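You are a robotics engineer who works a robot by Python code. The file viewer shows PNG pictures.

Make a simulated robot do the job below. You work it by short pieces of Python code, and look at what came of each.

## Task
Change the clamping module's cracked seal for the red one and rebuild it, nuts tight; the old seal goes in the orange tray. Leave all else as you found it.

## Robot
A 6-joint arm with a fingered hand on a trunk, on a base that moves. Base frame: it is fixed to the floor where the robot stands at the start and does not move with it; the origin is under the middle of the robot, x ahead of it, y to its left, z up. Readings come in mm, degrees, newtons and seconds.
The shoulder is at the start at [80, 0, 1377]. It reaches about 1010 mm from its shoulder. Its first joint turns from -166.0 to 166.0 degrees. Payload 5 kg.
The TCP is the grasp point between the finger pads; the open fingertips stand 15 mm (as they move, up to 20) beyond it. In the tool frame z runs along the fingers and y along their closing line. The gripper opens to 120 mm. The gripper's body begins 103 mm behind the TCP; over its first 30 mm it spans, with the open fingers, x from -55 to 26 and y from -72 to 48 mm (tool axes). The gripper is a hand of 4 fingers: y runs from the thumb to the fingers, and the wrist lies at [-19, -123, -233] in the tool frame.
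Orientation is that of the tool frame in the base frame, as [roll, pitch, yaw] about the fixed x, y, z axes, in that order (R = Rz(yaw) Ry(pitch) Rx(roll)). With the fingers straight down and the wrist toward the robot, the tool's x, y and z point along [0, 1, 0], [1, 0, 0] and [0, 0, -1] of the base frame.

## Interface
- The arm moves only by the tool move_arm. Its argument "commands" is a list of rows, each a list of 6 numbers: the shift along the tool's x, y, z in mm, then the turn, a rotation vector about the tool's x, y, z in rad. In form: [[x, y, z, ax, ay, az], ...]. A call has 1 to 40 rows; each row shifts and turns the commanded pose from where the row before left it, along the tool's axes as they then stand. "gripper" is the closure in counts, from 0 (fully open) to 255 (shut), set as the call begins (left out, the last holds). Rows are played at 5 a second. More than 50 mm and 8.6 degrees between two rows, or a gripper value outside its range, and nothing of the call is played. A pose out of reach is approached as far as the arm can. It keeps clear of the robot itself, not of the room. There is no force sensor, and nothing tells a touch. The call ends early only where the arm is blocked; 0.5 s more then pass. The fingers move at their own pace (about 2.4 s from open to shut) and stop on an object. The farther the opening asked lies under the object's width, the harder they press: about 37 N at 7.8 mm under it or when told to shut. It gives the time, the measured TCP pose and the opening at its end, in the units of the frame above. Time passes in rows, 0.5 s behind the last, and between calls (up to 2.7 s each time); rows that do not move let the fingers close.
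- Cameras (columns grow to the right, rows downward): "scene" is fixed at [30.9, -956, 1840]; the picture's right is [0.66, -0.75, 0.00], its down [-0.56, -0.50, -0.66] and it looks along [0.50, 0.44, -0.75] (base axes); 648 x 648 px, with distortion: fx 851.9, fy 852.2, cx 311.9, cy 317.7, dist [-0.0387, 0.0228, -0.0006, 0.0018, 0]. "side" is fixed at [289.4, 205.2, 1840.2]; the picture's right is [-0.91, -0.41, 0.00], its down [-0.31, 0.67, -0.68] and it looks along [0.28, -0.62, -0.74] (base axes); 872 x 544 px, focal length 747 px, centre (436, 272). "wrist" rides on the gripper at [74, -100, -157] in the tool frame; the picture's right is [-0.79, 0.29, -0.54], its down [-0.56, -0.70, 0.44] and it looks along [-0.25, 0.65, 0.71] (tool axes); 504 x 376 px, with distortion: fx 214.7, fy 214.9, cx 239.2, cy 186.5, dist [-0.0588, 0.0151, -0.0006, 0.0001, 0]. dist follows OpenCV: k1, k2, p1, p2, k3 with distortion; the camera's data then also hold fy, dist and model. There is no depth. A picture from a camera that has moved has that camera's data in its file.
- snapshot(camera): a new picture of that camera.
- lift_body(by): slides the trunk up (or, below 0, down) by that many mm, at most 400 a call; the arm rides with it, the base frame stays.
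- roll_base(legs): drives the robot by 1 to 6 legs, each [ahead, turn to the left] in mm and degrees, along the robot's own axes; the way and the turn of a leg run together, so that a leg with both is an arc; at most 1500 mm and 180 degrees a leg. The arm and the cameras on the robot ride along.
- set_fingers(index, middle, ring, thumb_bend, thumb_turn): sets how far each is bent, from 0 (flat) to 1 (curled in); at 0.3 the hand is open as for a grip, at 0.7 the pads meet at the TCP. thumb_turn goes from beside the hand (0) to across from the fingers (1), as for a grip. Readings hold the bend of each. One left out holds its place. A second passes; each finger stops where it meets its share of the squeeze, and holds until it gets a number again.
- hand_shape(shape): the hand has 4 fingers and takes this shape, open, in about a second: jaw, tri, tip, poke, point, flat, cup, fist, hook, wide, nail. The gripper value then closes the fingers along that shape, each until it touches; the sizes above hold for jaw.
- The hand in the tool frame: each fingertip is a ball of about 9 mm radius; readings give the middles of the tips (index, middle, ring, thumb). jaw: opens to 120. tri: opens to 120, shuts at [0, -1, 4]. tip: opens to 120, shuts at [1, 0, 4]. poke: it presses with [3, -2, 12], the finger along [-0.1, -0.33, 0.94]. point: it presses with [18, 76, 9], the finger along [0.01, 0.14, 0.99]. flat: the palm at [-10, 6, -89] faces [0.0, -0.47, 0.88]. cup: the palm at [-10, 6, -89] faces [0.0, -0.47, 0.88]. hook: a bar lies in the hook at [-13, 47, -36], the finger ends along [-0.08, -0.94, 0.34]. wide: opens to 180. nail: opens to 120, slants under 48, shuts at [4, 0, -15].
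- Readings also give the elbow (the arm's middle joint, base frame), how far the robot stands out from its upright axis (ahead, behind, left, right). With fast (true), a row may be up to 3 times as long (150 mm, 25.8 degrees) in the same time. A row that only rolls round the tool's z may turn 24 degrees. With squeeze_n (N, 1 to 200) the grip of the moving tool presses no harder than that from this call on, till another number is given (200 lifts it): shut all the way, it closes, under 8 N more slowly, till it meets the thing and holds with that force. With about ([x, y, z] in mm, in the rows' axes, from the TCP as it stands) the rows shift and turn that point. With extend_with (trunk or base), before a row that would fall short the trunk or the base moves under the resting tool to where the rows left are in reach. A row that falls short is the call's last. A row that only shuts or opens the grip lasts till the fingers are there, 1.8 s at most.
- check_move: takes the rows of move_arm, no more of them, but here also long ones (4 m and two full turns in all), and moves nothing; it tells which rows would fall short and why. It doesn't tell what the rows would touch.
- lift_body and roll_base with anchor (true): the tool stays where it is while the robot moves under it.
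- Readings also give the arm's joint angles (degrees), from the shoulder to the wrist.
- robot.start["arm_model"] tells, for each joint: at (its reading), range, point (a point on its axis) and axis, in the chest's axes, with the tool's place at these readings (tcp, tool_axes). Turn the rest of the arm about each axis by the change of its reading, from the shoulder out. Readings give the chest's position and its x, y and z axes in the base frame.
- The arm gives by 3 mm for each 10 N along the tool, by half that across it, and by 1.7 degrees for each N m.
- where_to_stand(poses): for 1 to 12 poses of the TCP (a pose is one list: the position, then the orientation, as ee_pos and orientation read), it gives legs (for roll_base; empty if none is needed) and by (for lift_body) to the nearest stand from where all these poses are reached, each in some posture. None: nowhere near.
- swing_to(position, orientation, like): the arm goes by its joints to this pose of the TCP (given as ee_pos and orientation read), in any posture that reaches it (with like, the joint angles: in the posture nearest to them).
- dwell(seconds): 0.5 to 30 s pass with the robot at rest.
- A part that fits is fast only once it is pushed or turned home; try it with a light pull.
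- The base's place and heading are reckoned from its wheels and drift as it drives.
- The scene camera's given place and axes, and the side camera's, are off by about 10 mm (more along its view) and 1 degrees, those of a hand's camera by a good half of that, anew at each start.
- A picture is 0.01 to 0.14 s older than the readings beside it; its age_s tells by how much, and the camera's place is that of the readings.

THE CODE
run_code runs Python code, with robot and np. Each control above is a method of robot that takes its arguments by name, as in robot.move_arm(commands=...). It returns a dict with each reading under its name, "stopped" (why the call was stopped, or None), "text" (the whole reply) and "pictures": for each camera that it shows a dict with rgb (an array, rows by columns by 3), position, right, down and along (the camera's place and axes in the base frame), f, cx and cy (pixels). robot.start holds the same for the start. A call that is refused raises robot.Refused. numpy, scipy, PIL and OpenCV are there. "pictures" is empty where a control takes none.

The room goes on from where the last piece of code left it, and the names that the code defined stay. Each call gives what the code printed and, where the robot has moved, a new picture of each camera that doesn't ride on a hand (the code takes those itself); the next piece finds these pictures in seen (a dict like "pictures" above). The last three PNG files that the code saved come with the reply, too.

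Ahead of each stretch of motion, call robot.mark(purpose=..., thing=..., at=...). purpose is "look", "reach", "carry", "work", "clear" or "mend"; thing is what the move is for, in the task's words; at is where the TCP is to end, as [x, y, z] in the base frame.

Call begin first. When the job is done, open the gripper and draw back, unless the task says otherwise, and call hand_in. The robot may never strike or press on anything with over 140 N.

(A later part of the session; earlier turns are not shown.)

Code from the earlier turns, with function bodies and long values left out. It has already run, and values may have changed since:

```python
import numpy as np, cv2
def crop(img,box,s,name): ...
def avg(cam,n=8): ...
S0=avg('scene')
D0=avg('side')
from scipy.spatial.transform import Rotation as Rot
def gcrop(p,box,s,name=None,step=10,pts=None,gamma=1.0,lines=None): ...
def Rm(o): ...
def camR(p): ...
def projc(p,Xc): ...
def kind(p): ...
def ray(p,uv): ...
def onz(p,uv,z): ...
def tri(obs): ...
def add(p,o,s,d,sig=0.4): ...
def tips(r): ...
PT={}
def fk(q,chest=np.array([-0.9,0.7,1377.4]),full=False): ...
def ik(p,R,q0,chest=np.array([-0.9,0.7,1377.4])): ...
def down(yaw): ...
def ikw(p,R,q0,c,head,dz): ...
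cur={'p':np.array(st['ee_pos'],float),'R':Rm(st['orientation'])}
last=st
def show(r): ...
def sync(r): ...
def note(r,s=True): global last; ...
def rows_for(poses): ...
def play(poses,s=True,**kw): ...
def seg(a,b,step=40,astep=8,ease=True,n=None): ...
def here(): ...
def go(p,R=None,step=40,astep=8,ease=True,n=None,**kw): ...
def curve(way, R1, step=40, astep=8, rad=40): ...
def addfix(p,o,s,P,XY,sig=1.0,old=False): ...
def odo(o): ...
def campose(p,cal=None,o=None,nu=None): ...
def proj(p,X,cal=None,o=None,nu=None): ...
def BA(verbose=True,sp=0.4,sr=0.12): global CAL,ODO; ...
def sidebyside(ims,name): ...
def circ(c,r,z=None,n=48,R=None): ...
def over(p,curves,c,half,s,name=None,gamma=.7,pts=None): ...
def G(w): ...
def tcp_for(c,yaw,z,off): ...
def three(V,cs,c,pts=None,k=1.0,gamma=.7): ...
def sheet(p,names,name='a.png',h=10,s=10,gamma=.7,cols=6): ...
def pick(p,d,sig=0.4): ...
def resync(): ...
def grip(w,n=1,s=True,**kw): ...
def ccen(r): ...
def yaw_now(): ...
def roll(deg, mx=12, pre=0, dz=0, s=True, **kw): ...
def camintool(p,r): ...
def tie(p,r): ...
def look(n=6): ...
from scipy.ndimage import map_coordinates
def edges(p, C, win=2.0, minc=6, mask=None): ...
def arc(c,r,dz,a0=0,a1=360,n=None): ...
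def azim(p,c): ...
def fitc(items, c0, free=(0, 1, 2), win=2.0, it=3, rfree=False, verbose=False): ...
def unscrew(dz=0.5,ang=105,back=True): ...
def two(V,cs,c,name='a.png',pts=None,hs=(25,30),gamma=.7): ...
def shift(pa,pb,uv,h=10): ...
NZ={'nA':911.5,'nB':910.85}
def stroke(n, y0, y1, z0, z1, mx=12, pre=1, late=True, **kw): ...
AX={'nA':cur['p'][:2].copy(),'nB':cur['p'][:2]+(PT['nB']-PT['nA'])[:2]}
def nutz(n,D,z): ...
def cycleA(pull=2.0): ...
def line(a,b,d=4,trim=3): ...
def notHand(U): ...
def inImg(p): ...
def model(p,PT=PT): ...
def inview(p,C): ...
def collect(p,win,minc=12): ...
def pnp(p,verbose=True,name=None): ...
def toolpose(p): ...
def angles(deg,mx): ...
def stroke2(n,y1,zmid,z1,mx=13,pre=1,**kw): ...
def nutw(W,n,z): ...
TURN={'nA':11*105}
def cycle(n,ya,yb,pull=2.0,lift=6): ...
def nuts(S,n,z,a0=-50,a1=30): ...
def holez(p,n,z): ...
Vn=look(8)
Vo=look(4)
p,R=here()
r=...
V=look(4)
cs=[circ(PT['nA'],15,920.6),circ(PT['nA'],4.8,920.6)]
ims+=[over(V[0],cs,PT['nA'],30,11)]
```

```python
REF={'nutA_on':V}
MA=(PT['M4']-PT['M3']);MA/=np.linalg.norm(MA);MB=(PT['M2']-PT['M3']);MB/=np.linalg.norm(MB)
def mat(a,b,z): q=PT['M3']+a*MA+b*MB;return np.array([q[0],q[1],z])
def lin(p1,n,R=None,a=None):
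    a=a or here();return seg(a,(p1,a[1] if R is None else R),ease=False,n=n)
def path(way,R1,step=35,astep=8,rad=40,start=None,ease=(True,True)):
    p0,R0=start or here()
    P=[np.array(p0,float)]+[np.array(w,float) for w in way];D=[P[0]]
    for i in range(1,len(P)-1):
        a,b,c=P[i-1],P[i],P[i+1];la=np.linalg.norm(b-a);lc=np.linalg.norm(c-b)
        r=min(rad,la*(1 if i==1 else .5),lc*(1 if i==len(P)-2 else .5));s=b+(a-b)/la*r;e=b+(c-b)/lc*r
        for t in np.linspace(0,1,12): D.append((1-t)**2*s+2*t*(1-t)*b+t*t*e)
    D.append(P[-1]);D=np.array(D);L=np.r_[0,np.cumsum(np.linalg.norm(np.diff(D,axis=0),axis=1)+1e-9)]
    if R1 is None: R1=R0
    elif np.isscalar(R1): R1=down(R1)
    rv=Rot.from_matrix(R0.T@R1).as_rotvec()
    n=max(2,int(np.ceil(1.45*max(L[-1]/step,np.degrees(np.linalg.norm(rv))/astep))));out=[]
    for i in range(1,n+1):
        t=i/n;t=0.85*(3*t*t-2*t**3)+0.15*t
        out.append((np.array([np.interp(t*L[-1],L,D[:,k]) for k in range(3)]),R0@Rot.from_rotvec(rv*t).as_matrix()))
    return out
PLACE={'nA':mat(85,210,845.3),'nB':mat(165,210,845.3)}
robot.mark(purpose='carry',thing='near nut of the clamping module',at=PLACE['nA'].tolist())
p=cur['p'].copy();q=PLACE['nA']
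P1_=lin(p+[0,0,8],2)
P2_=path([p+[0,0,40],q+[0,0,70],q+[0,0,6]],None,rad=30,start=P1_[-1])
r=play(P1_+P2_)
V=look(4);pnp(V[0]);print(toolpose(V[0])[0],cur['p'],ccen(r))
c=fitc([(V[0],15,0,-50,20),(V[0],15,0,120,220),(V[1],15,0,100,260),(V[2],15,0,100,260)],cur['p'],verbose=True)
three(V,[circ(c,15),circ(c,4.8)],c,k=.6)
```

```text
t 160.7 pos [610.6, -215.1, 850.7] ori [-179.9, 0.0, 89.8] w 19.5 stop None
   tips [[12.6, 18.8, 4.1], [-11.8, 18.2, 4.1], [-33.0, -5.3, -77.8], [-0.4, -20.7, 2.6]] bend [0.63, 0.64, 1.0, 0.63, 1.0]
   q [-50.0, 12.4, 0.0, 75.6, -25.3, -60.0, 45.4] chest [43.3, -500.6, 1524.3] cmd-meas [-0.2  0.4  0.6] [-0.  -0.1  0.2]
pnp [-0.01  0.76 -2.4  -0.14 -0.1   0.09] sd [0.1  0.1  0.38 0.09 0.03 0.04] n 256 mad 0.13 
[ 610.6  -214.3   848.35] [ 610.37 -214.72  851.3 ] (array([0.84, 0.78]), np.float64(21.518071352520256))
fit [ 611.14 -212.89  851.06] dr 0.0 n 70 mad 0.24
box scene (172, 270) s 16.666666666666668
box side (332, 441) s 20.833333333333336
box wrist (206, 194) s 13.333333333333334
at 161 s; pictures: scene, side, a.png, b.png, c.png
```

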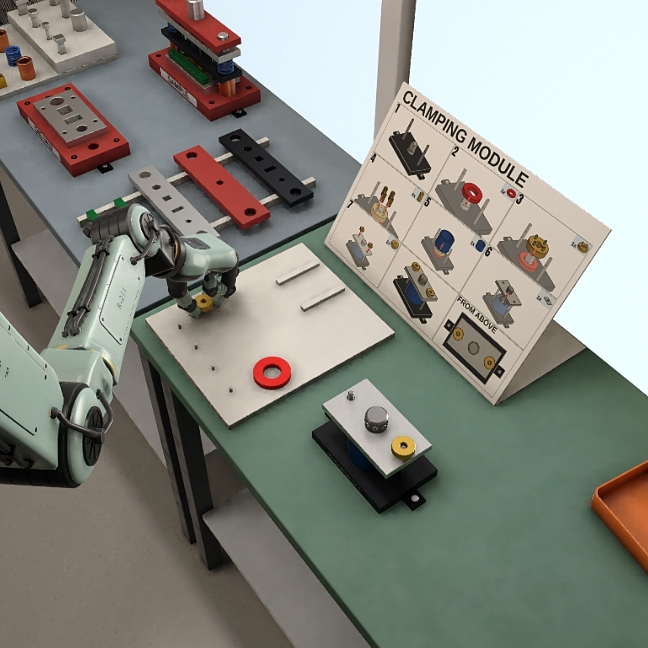

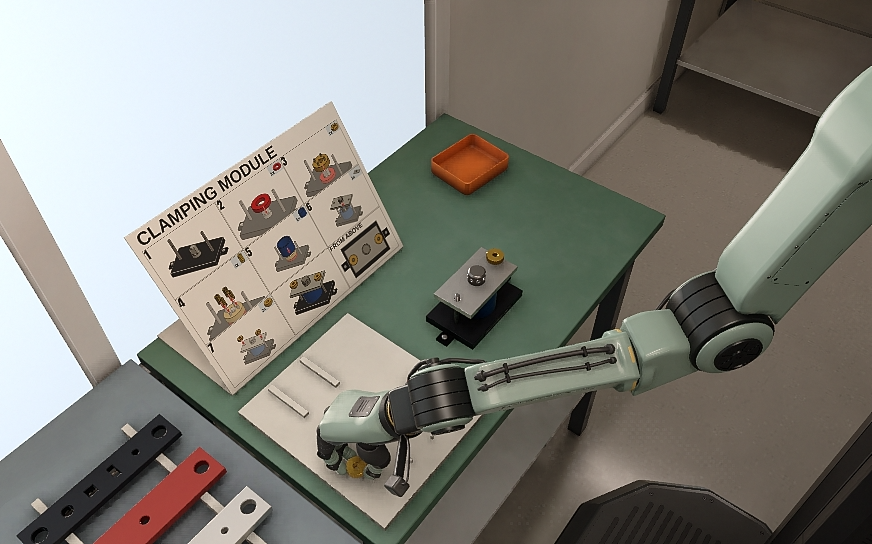

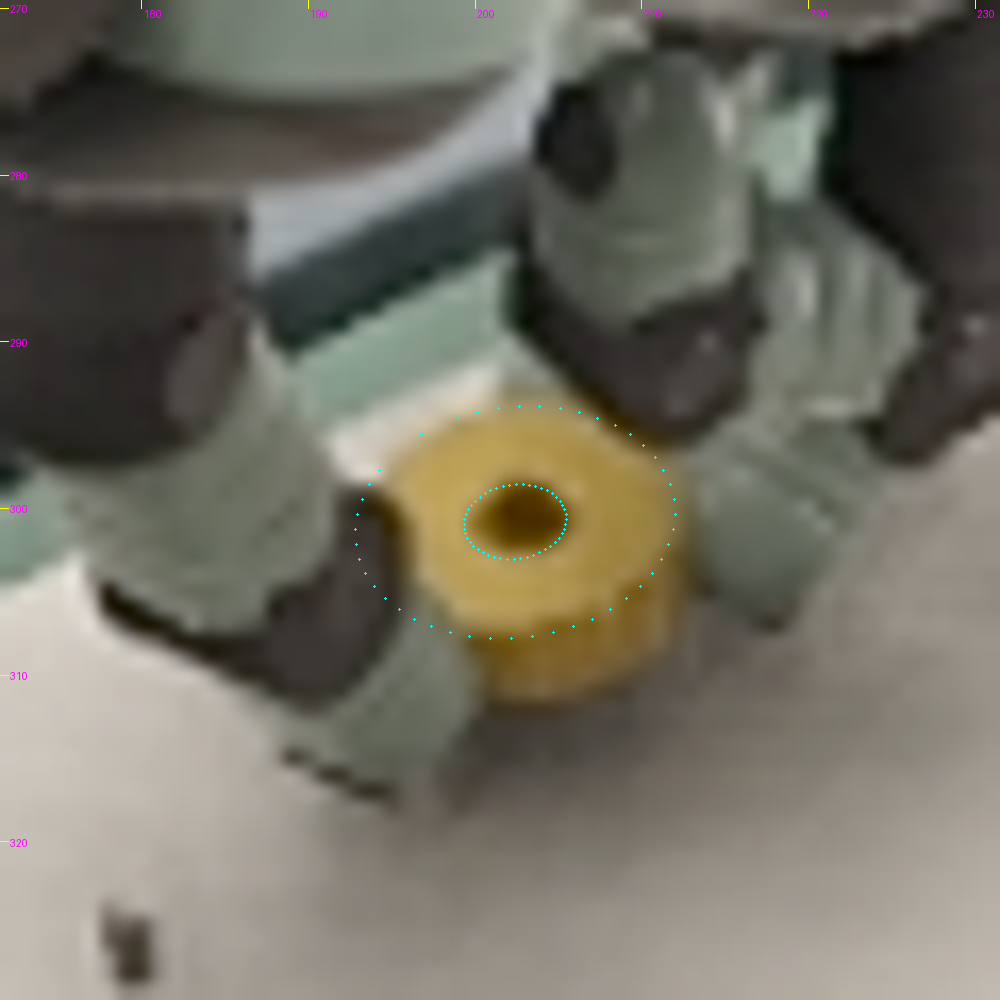

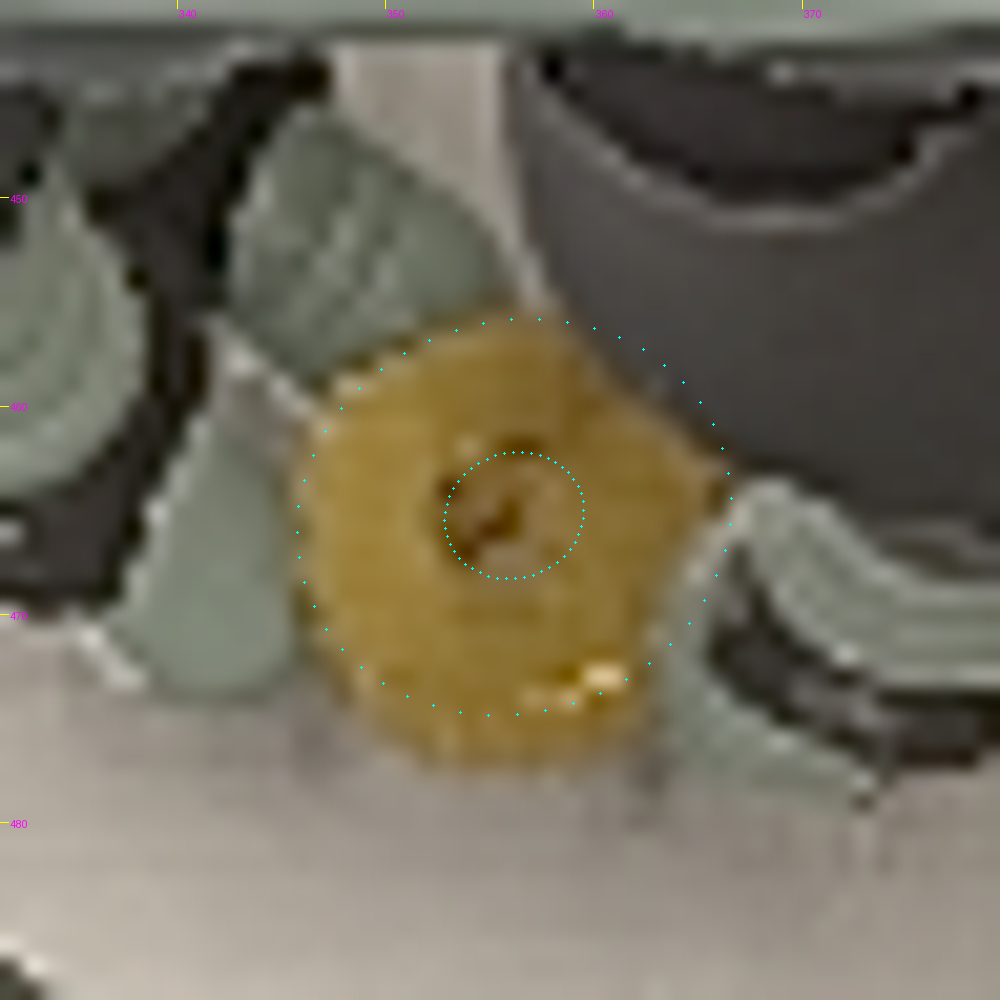

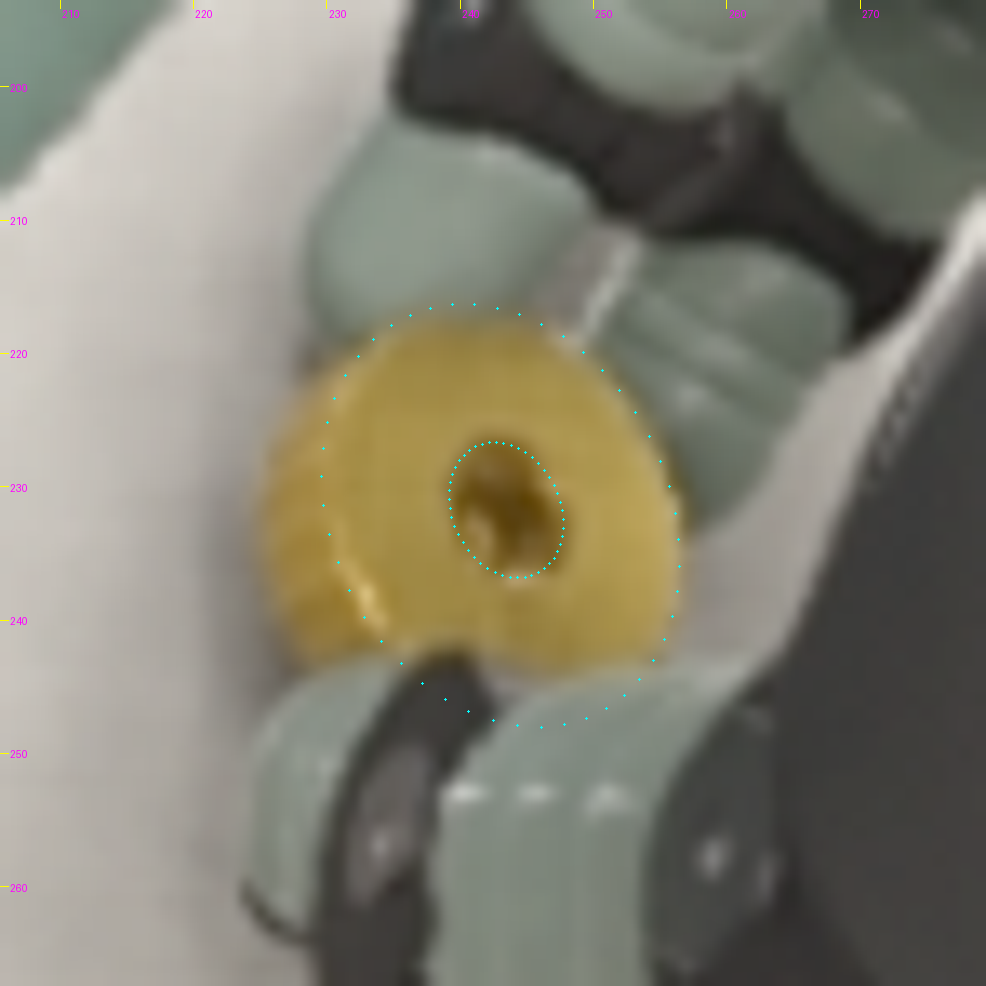

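```python
r=play(lin(PLACE['nA'],2))
robot.mark(purpose='clear',thing='near nut of the clamping module',at=(PLACE['nA']+[0,0,30]).tolist())
r=grip(38)
V=look(4);pnp(V[0]);REF['nutA_mat']=V;print(toolpose(V[0])[0])
c=fitc([(V[0],15,0,-50,60),(V[0],15,0,100,240),(V[1],15,0,100,260),(V[2],15,0,100,260)],cur['p']+[.8,1.5,0],verbose=True);PLACE['nA_seen']=c
sidebyside([over(p,[circ(c,15),circ(c,4.8)],c,h,240/h) for p,h in zip(V,(30,20,20))],'a.png')
z0=last['chest position'][2]
r=robot.lift_body(by=30);cur['p']=cur['p']+[0,0,30];note(r);print(r['text'])
```

```text
t 161.4 pos [610.7, -214.6, 847.4] ori [-179.9, 0.0, 89.8] w 19.5 stop None
   tips [[12.6, 18.8, 4.1], [-11.8, 18.2, 4.1], [-33.0, -5.3, -77.8], [-0.4, -20.7, 2.6]] bend [0.63, 0.64, 1.0, 0.63, 1.0]
   q [-50.0, 12.6, 0.0, 74.5, -25.5, -59.1, 45.8] chest [42.8, -500.7, 1524.4] cmd-meas [-0.3 -0.1 -2.1] [-0.  -0.1  0.2]
t 163.1 pos [610.5, -215.1, 847.1] ori [-180.0, 0.0, 89.8] w 41.4 stop None
   tips [[11.6, 29.5, 5.3], [-11.6, 26.9, 4.5], [-33.2, -7.5, -66.3], [-0.2, -28.1, 2.7]] bend [0.56, 0.58, 0.95, 0.56, 1.0]
   q [-50.0, 12.5, 0.0, 74.5, -25.6, -59.0, 45.9] chest [42.9, -500.8, 1524.3] cmd-meas [-0.1  0.4 -1.8] [-0.  -0.   0.2]
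pnp [ 0.11  0.86 -3.51 -0.09 -0.16  0.13] sd [0.1  0.1  0.38 0.09 0.03 0.04] n 246 mad 0.12 
[ 610.62 -214.2   843.64]
fit [ 611.52 -212.94  845.76] dr 0.0 n 90 mad 0.36
box wrist (213, 201) s 8.0
box scene (182, 283) s 12.0
box side (336, 446) s 12.0
t 164.0 pos [610.8, -213.2, 875.4] ori [-179.9, 0.0, 89.8] w 37.9 stop None
   tips [[12.8, 27.9, 5.2], [-11.0, 28.8, 5.3], [-32.6, -8.2, -65.5], [-0.3, -30.2, 4.2]] bend [0.57, 0.56, 0.95, 0.58, 1.0]
   q [-50.0, 12.5, 0.0, 74.8, -25.5, -59.3, 45.8] chest [44.0, -502.0, 1553.3] cmd-meas [-0.4 -1.5 -0.1] [-0.  -0.1  0.2]
t: 164.0
ee_pos: [610.8, -213.2, 875.4]
orientation: [-179.9, 0.0, 89.8]
width: 37.9
shape: tri
bend: [0.57, 0.56, 0.95, 0.58, 1.0]
fingertips: [[12.8, 27.9, 5.2], [-11.0, 28.8, 5.3], [-32.6, -8.2, -65.5], [-0.3, -30.2, 4.2]]
joint angles: [-50.0, 12.5, 0.0, 74.8, -25.5, -59.3, 45.8]
elbow: [222.5, -440.1, 1163.4]
trunk travel left (down, up): [-834.0, 6.0]
robot x, y, heading: [44.8, -503.1, -12.0]
stands out: [571.0, 296.0, 465.0, 338.0]
chest position: [44.0, -502.0, 1553.3]
chest axes: [[0.9779, -0.2091, -0.0001], [0.2091, 0.9779, -0.0002], [0.0002, 0.0001, 1.0]]
at 164 s; pictures: scene, side, a.png
```

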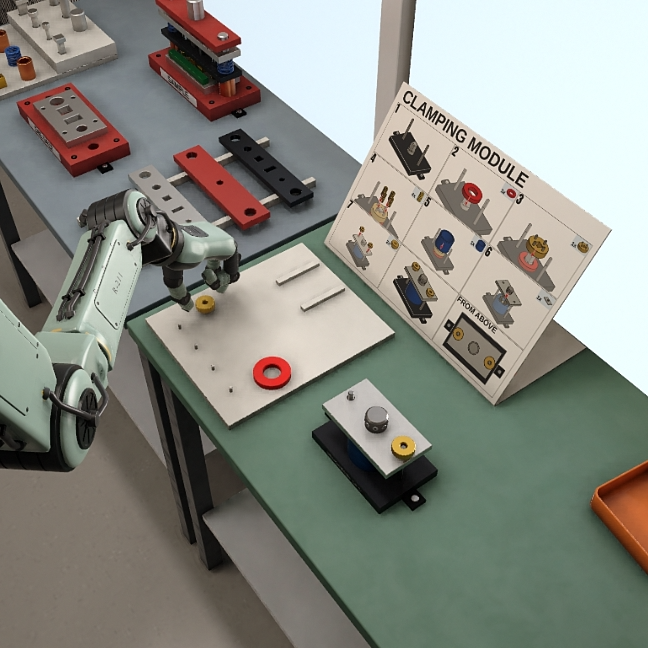

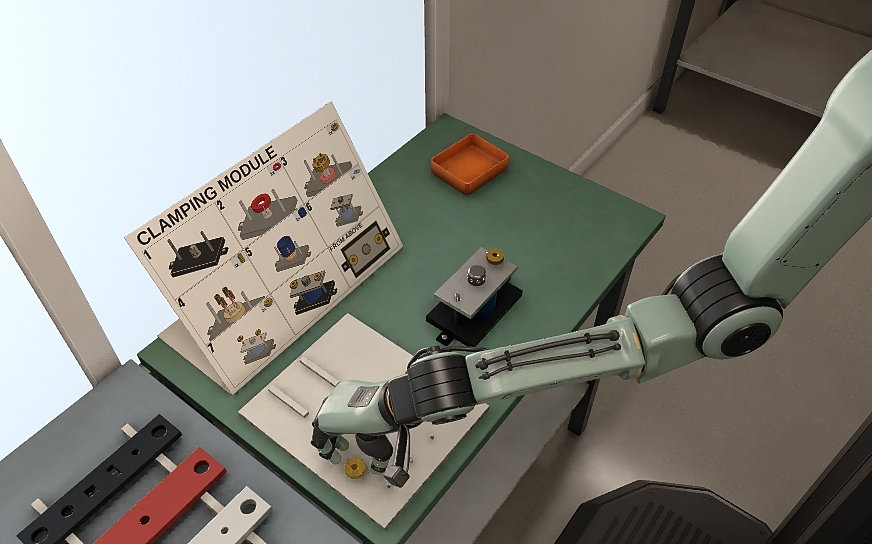

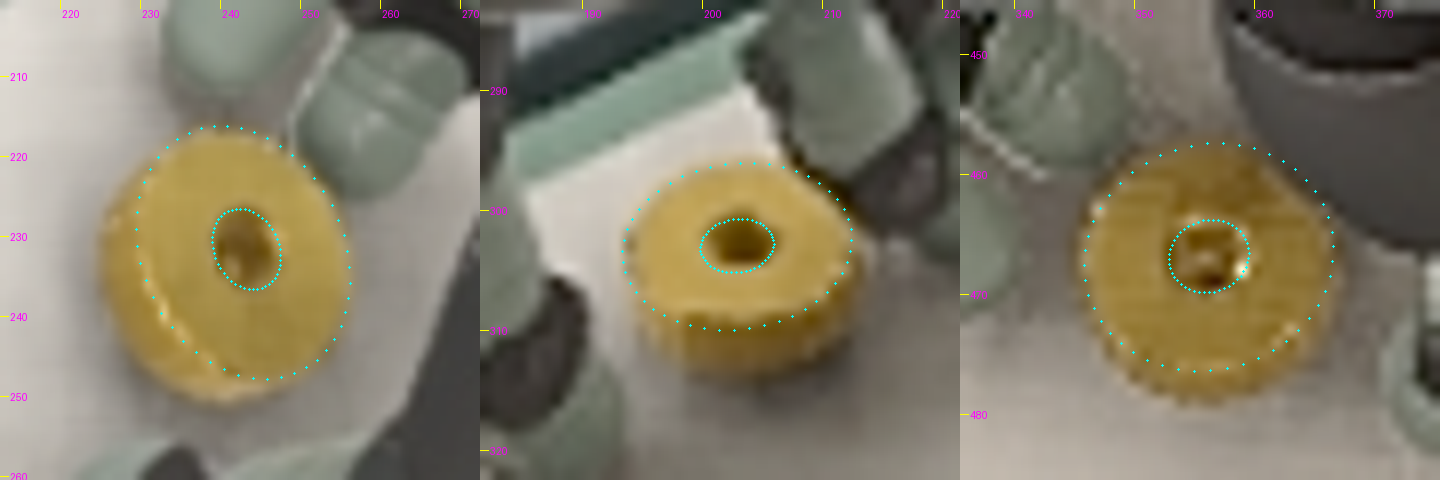

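```python
AX['nB']=np.array([570.0,-632.3]);NZ['nB']=910.85;TURN['nB']=0
for z in (912,925,945):
    q=np.array([0,0,0,100,0,-60,0.])
    for y in range(70,-80,-2):
        qq,e=ikw(np.r_[AX['nB'],z],down(y),q,(44,-502),-12.06,176)
        if e>.5:break
        q=qq
    print(z,y+2,q.round(0))
g=np.r_[AX['nB'],0]
Pa=path([cur['p']+[0,0,30],mat(90,60,965),g+[0,0,965],g+[0,0,930]],-34,rad=50)
Pb=seg(Pa[-1],(g+[0,0,911.6],down(-46)),n=4)
print(len(Pa),robot.check_move(commands=rows_for(Pa+Pb))['text'])
```

```text
912 -48 [ -10.   22.    0.   67.  -27. -115.  130.]
925 -40 [ -11.   19.    0.   73.  -31. -114.  122.]
945 -32 [ -12.   17.    0.   80.  -34. -115.  112.]
23 every row is in reach
fingertips at the last pose, as now bent (base frame): [[558.0, -659.0, 909.0], [541.0, -643.0, 909.0], [552.0, -601.0, 978.0], [591.0, -610.0, 909.0]]
at 164 s; pictures: scene, side
```

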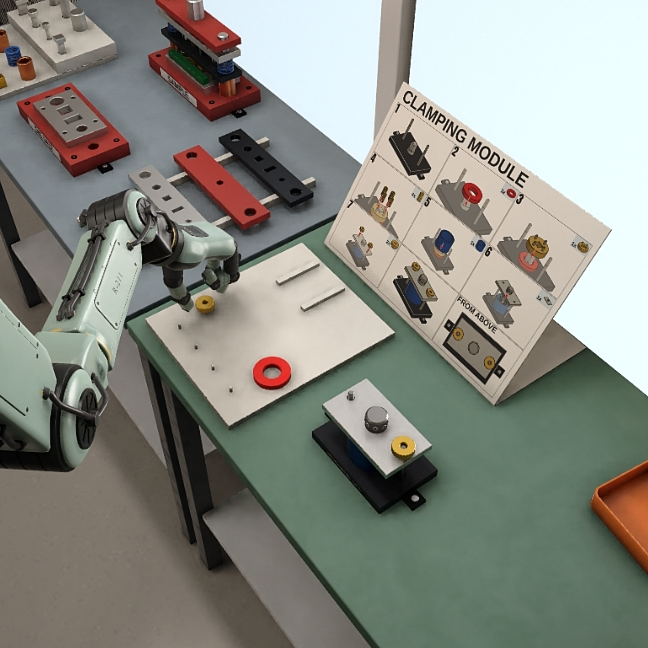

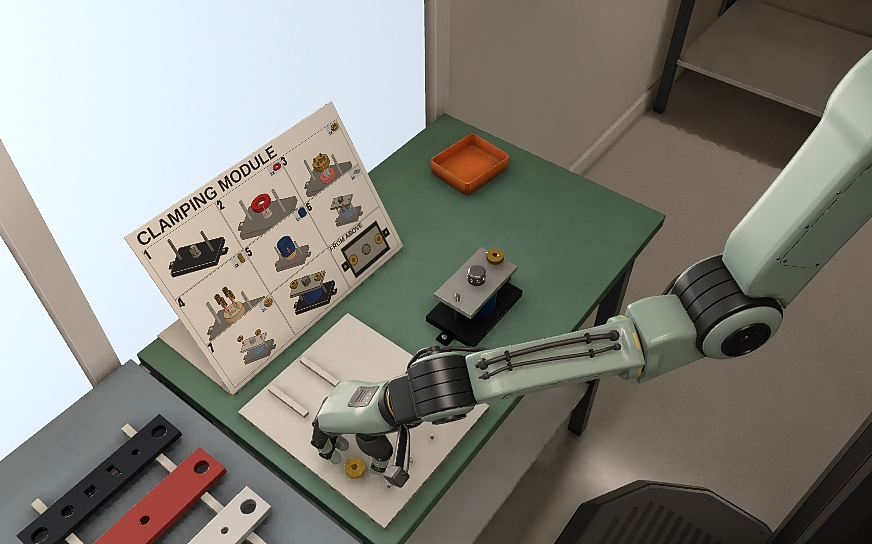

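```python
robot.mark(purpose='reach',thing='far nut of the clamping module',at=[570,-632,912])
Pa=path([cur['p']+[0,0,30],mat(90,60,965),g+[0,0,965],g+[0,0,932]],-32,rad=50)
Pb=seg(Pa[-1],(g+[0,0,911.6],down(-44)),n=4)
r=play(Pa+Pb,gripper=G(35));cur['yaw']=-44
V=look(4);pnp(V[0]);print(toolpose(V[0])[0])
c=fitc([(V[0],15,0,-50,60),(V[0],15,0,100,240)],np.r_[PT['nB'][:2],910.85],free=(0,1),verbose=True)
three(V,[circ(PT['nB'],15,910.85),circ(PT['nB'],4.8,910.85),circ(PT['knob'],12)],PT['nB'],pts=tips(last),k=.8)
```

```text
t 170.0 pos [569.2, -630.6, 914.2] ori [179.8, -0.3, -44.2] w 35.3 stop None
   tips [[12.2, 26.6, 4.9], [-10.8, 27.4, 5.4], [-32.6, -8.2, -65.5], [0.2, -28.2, 4.4]] bend [0.58, 0.58, 0.95, 0.59, 1.0]
   q [-10.8, 20.5, 0.0, 69.4, -29.1, -114.1, 126.7] chest [43.7, -502.3, 1553.3] cmd-meas [ 0.8 -1.7 -2.6] [0.4 0.1 0.2]
pnp [-0.18 -2.66 -0.92 -0.47  0.68 -0.16] sd [0.62 0.76 1.07 0.56 0.24 0.26] n 86 mad 0.12 
[ 569.1  -633.15  913.47]
fit [ 569.67 -632.07  910.85] dr 0.0 n 40 mad 0.31
box scene (363, 404) s 12.5
box side (462, 222) s 15.625
box wrist (190, 185) s 10.0
at 170 s; pictures: scene, side, a.png, b.png, c.png
```

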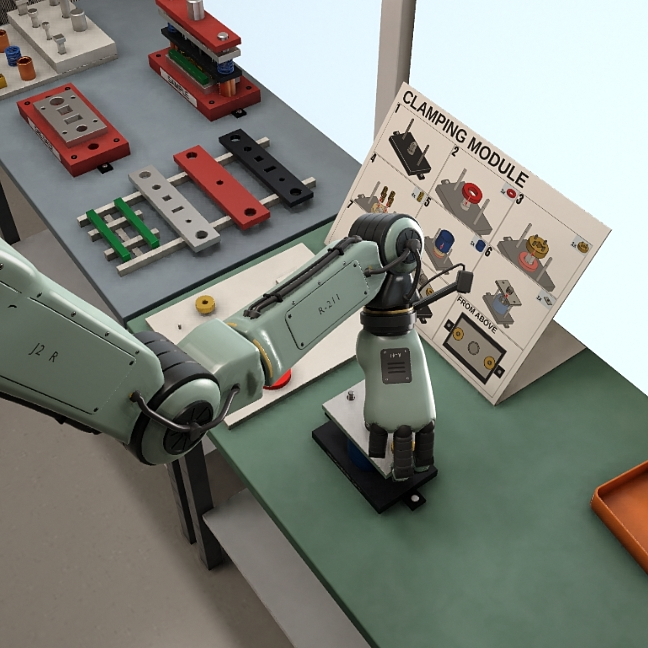

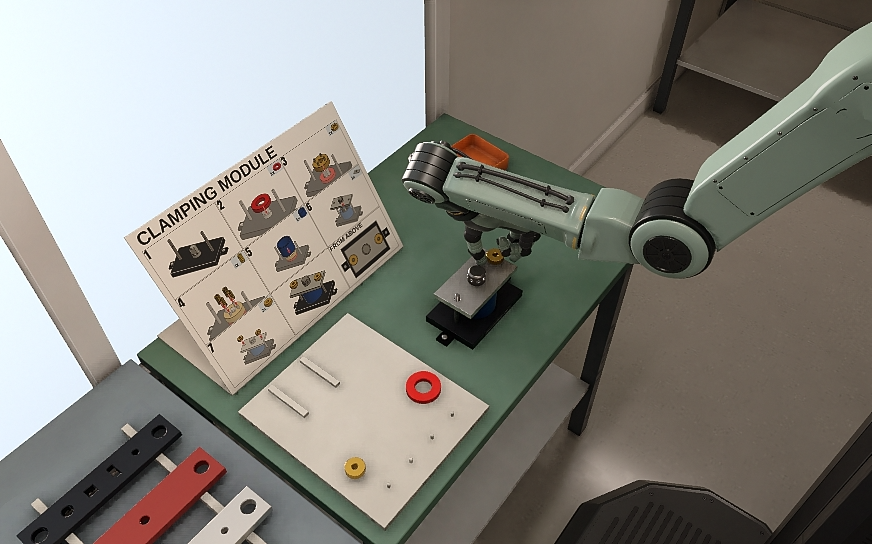

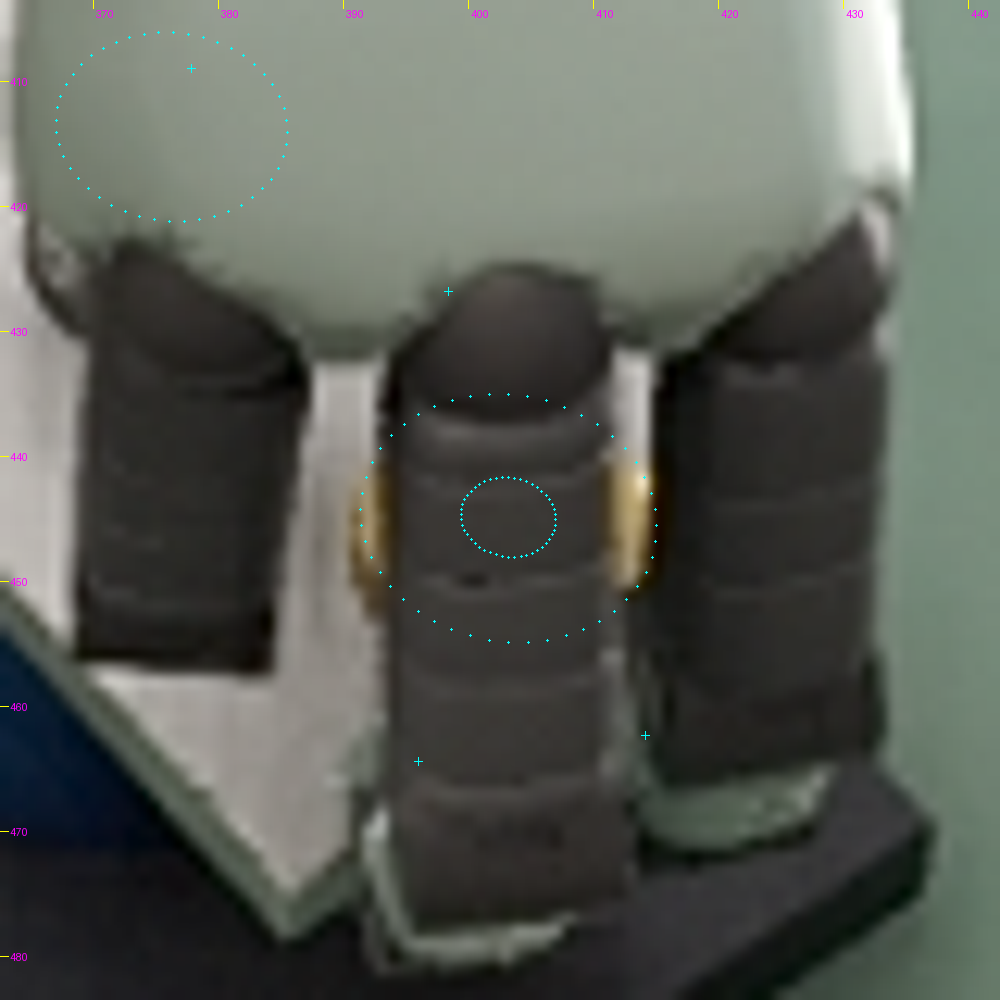

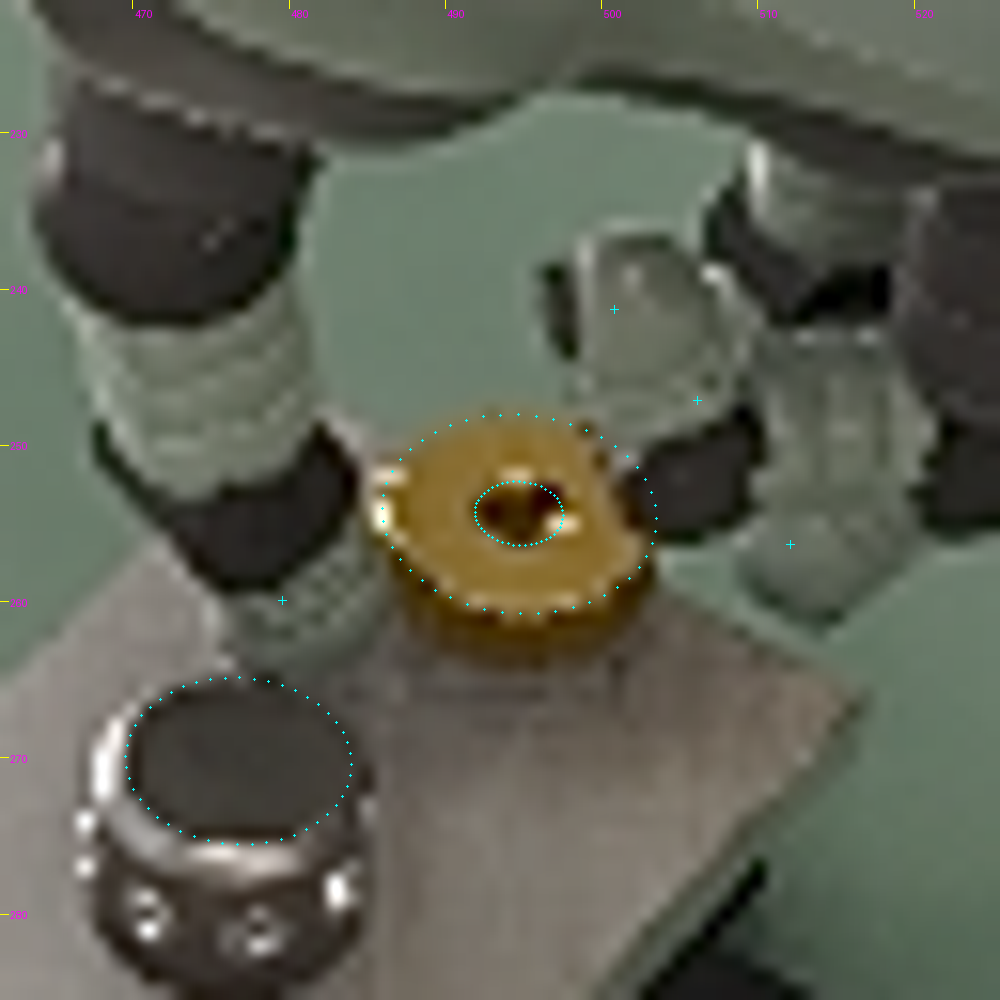

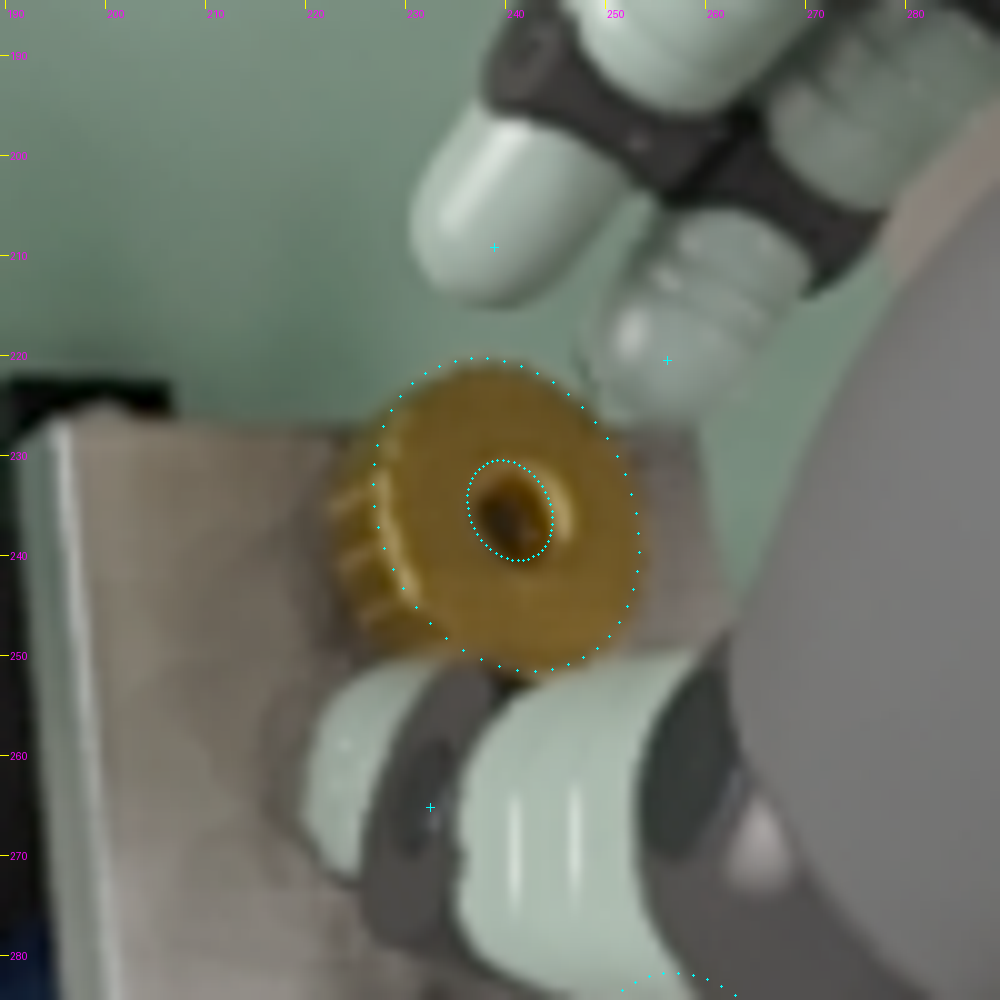

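```python
AX['nB']=np.array([570.4,-631.9]);DZ={'nB':-0.3,'nA':0.3}
robot.mark(purpose='work',thing='far nut of the clamping module',at=[570,-632,912])
def stroke2(n,y1,zmid,z1,mx=13,pre=1,first=None,**kw):
    y0=cur['yaw'];d=angles(y1-y0,mx);ys=y0+np.cumsum(d);c=np.r_[AX[n],0]
    a=here() if first is None else (c+[0,0,first],down(y0));z0=a[0][2]
    zs=[z0+(zmid-z0)*.5,zmid]+[zmid]*(len(d)-4)+[zmid+(z1-zmid)*.55,z1]
    poses=([] if first is None else [a])+[a]*pre+[(c+[0,0,z],down(y)) for y,z in zip(ys,zs)]
    r=play(poses,False,**kw);cur['yaw']=y1;return r
def report(n,r):
    V=look(3);pnp(V[0],False)
    zs=[holez(V[2],n,NZ[n]),holez(V[1],n,NZ[n])]
    print(n,'turned',TURN[n],'thread',round(NZ[n],2),'side/scene hole',np.round(zs,2),'tcp true',toolpose(V[0])[0],'cmd z',cur['p'][2].round(1),'c',ccen(r)[0],'w',r['width'],r['stopped'])
    return V
def cycle(n,ya,yb,pull=0.,lift=10,back=True,first=None):
    z=NZ[n]+DZ[n]+0.5
    if back: stroke2(n,ya,z+lift,z,mx=20,gripper=G(35))
    rise=(yb-ya)/360*1.25
    r=stroke2(n,yb,z+rise/2,z+rise+pull,gripper=G(8),squeeze_n=30,first=None if back else z);TURN[n]+=yb-ya;NZ[n]+=rise
    return report(n,r)
print(holez(D0,'nB',911),holez(S0,'nB',911))
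V=cycle('nB',-44,121,back=False)
three(V,[circ(PT['nB'],15,NZ['nB']),circ(PT['nB'],4.8,NZ['nB']),circ(PT['knob'],12)],PT['nB'],k=.8)
```

```text
910.9229155007994 912.3739575896383
nB turned 165 thread 911.42 side/scene hole [910.51 918.74] tcp true [ 568.7  -632.88  912.88] cmd z 911.6 c [0.48 0.92] w 17.1 None
box scene (363, 404) s 12.5
box side (462, 222) s 15.625
box wrist (192, 183) s 10.0
at 175 s; pictures: scene, side, a.png, b.png, c.png
```

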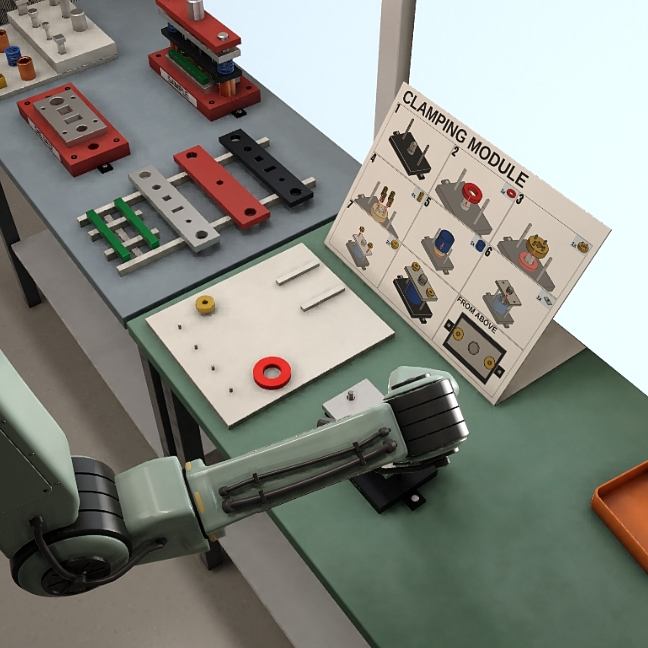

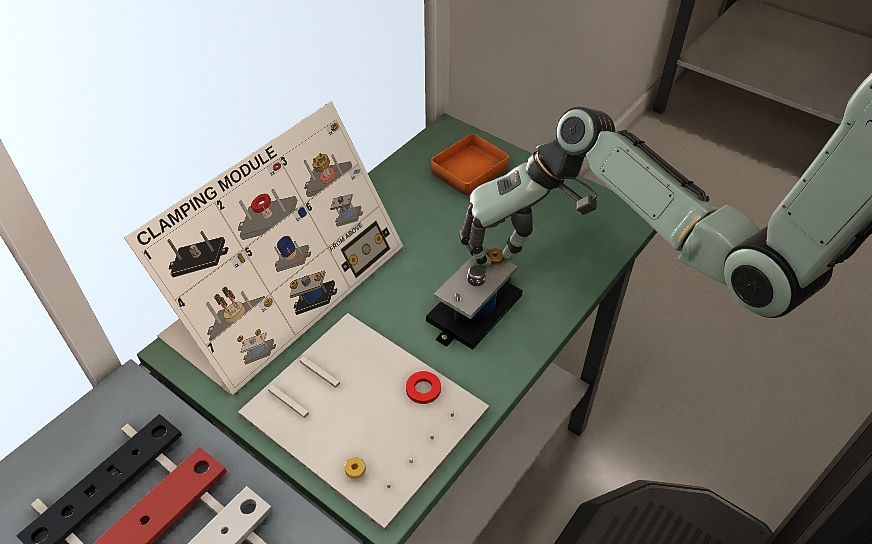

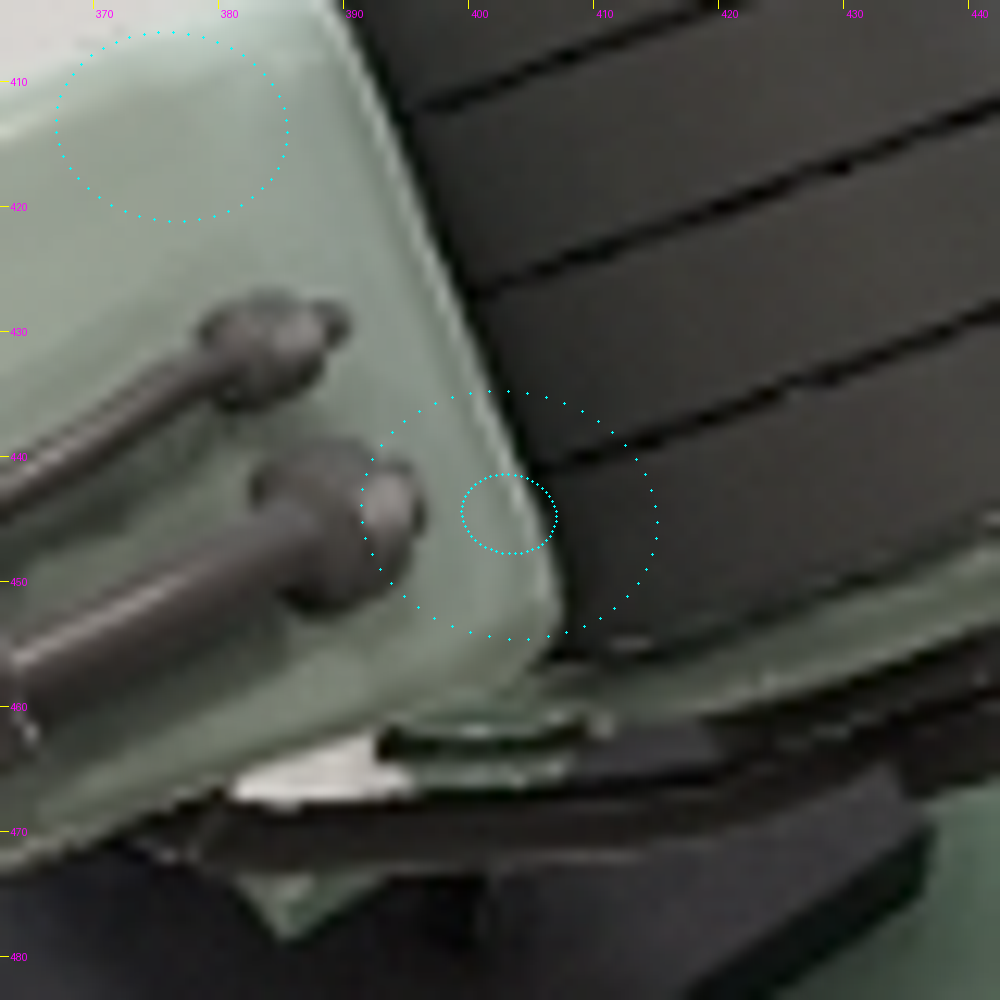

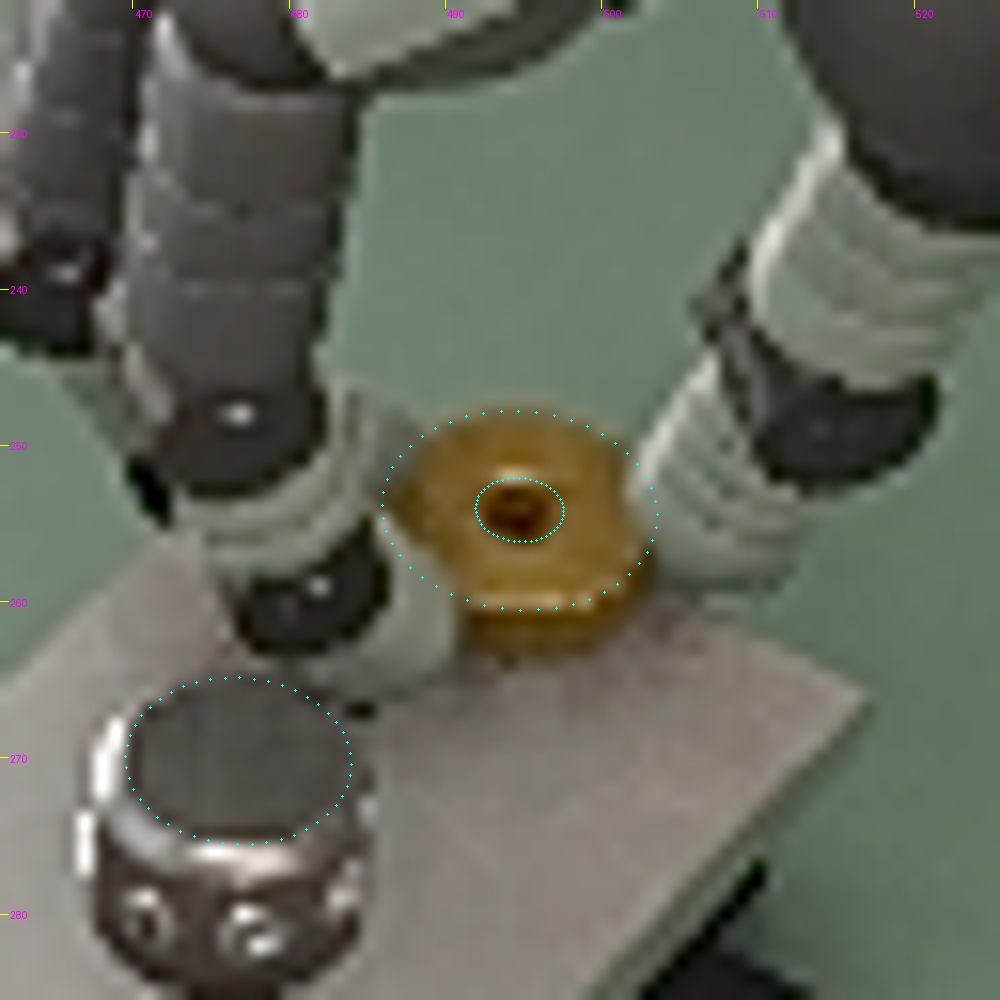

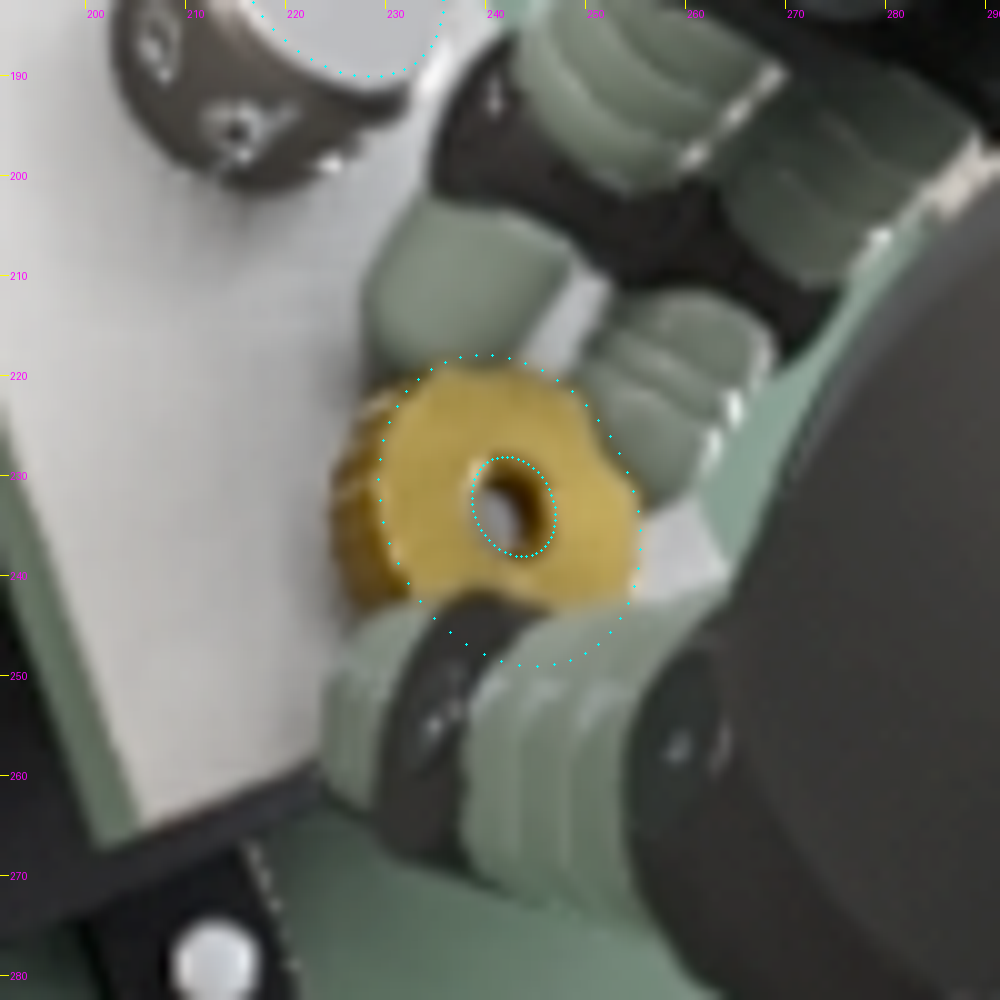

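```python
DZ['nB']=-0.8
for i in range(4):
    V=cycle('nB',-44,121)
    print('    far rim',nutz('nB',V[2],NZ['nB']).round(2),'plate',shift(D0,V[2],proj(D0,PT['P2']),4)[0])
    if last['stopped']: break
print(nutz('nB',D0,911))
two(V,[circ(PT['nB'],15,NZ['nB']),circ(PT['nB'],4.8,NZ['nB'])],PT['nB'])
```

```text
nB turned 330 thread 912.0 side/scene hole [911.27 917.19] tcp true [ 569.09 -632.24  911.69] cmd z 911.7 c [-0.35 -0.65] w 18.3 None
    far rim 912.02 plate [0.07 0.07]
nB turned 495 thread 912.57 side/scene hole [911.64 917.69] tcp true [ 569.63 -633.49  913.46] cmd z 912.3 c [ 1.37 -0.24] w 15.5 None
    far rim 912.44 plate [0.06 0.07]
nB turned 660 thread 913.14 side/scene hole [912.48 916.73] tcp true [ 568.97 -633.73  913.25] cmd z 912.8 c [2.67 0.16] w 21.4 None
    far rim 912.91 plate [0.05 0.06]
nB turned 825 thread 913.71 side/scene hole [913.48 920.2 ] tcp true [ 568.96 -633.11  914.13] cmd z 913.4 c [-0.25  0.79] w 15.9 None
    far rim 913.7 plate [0.07 0.08]
910.6511245747903
box side (469, 229) s 14.0
box wrist (211, 203) s 11.666666666666666
at 209 s; pictures: scene, side, a.png
```

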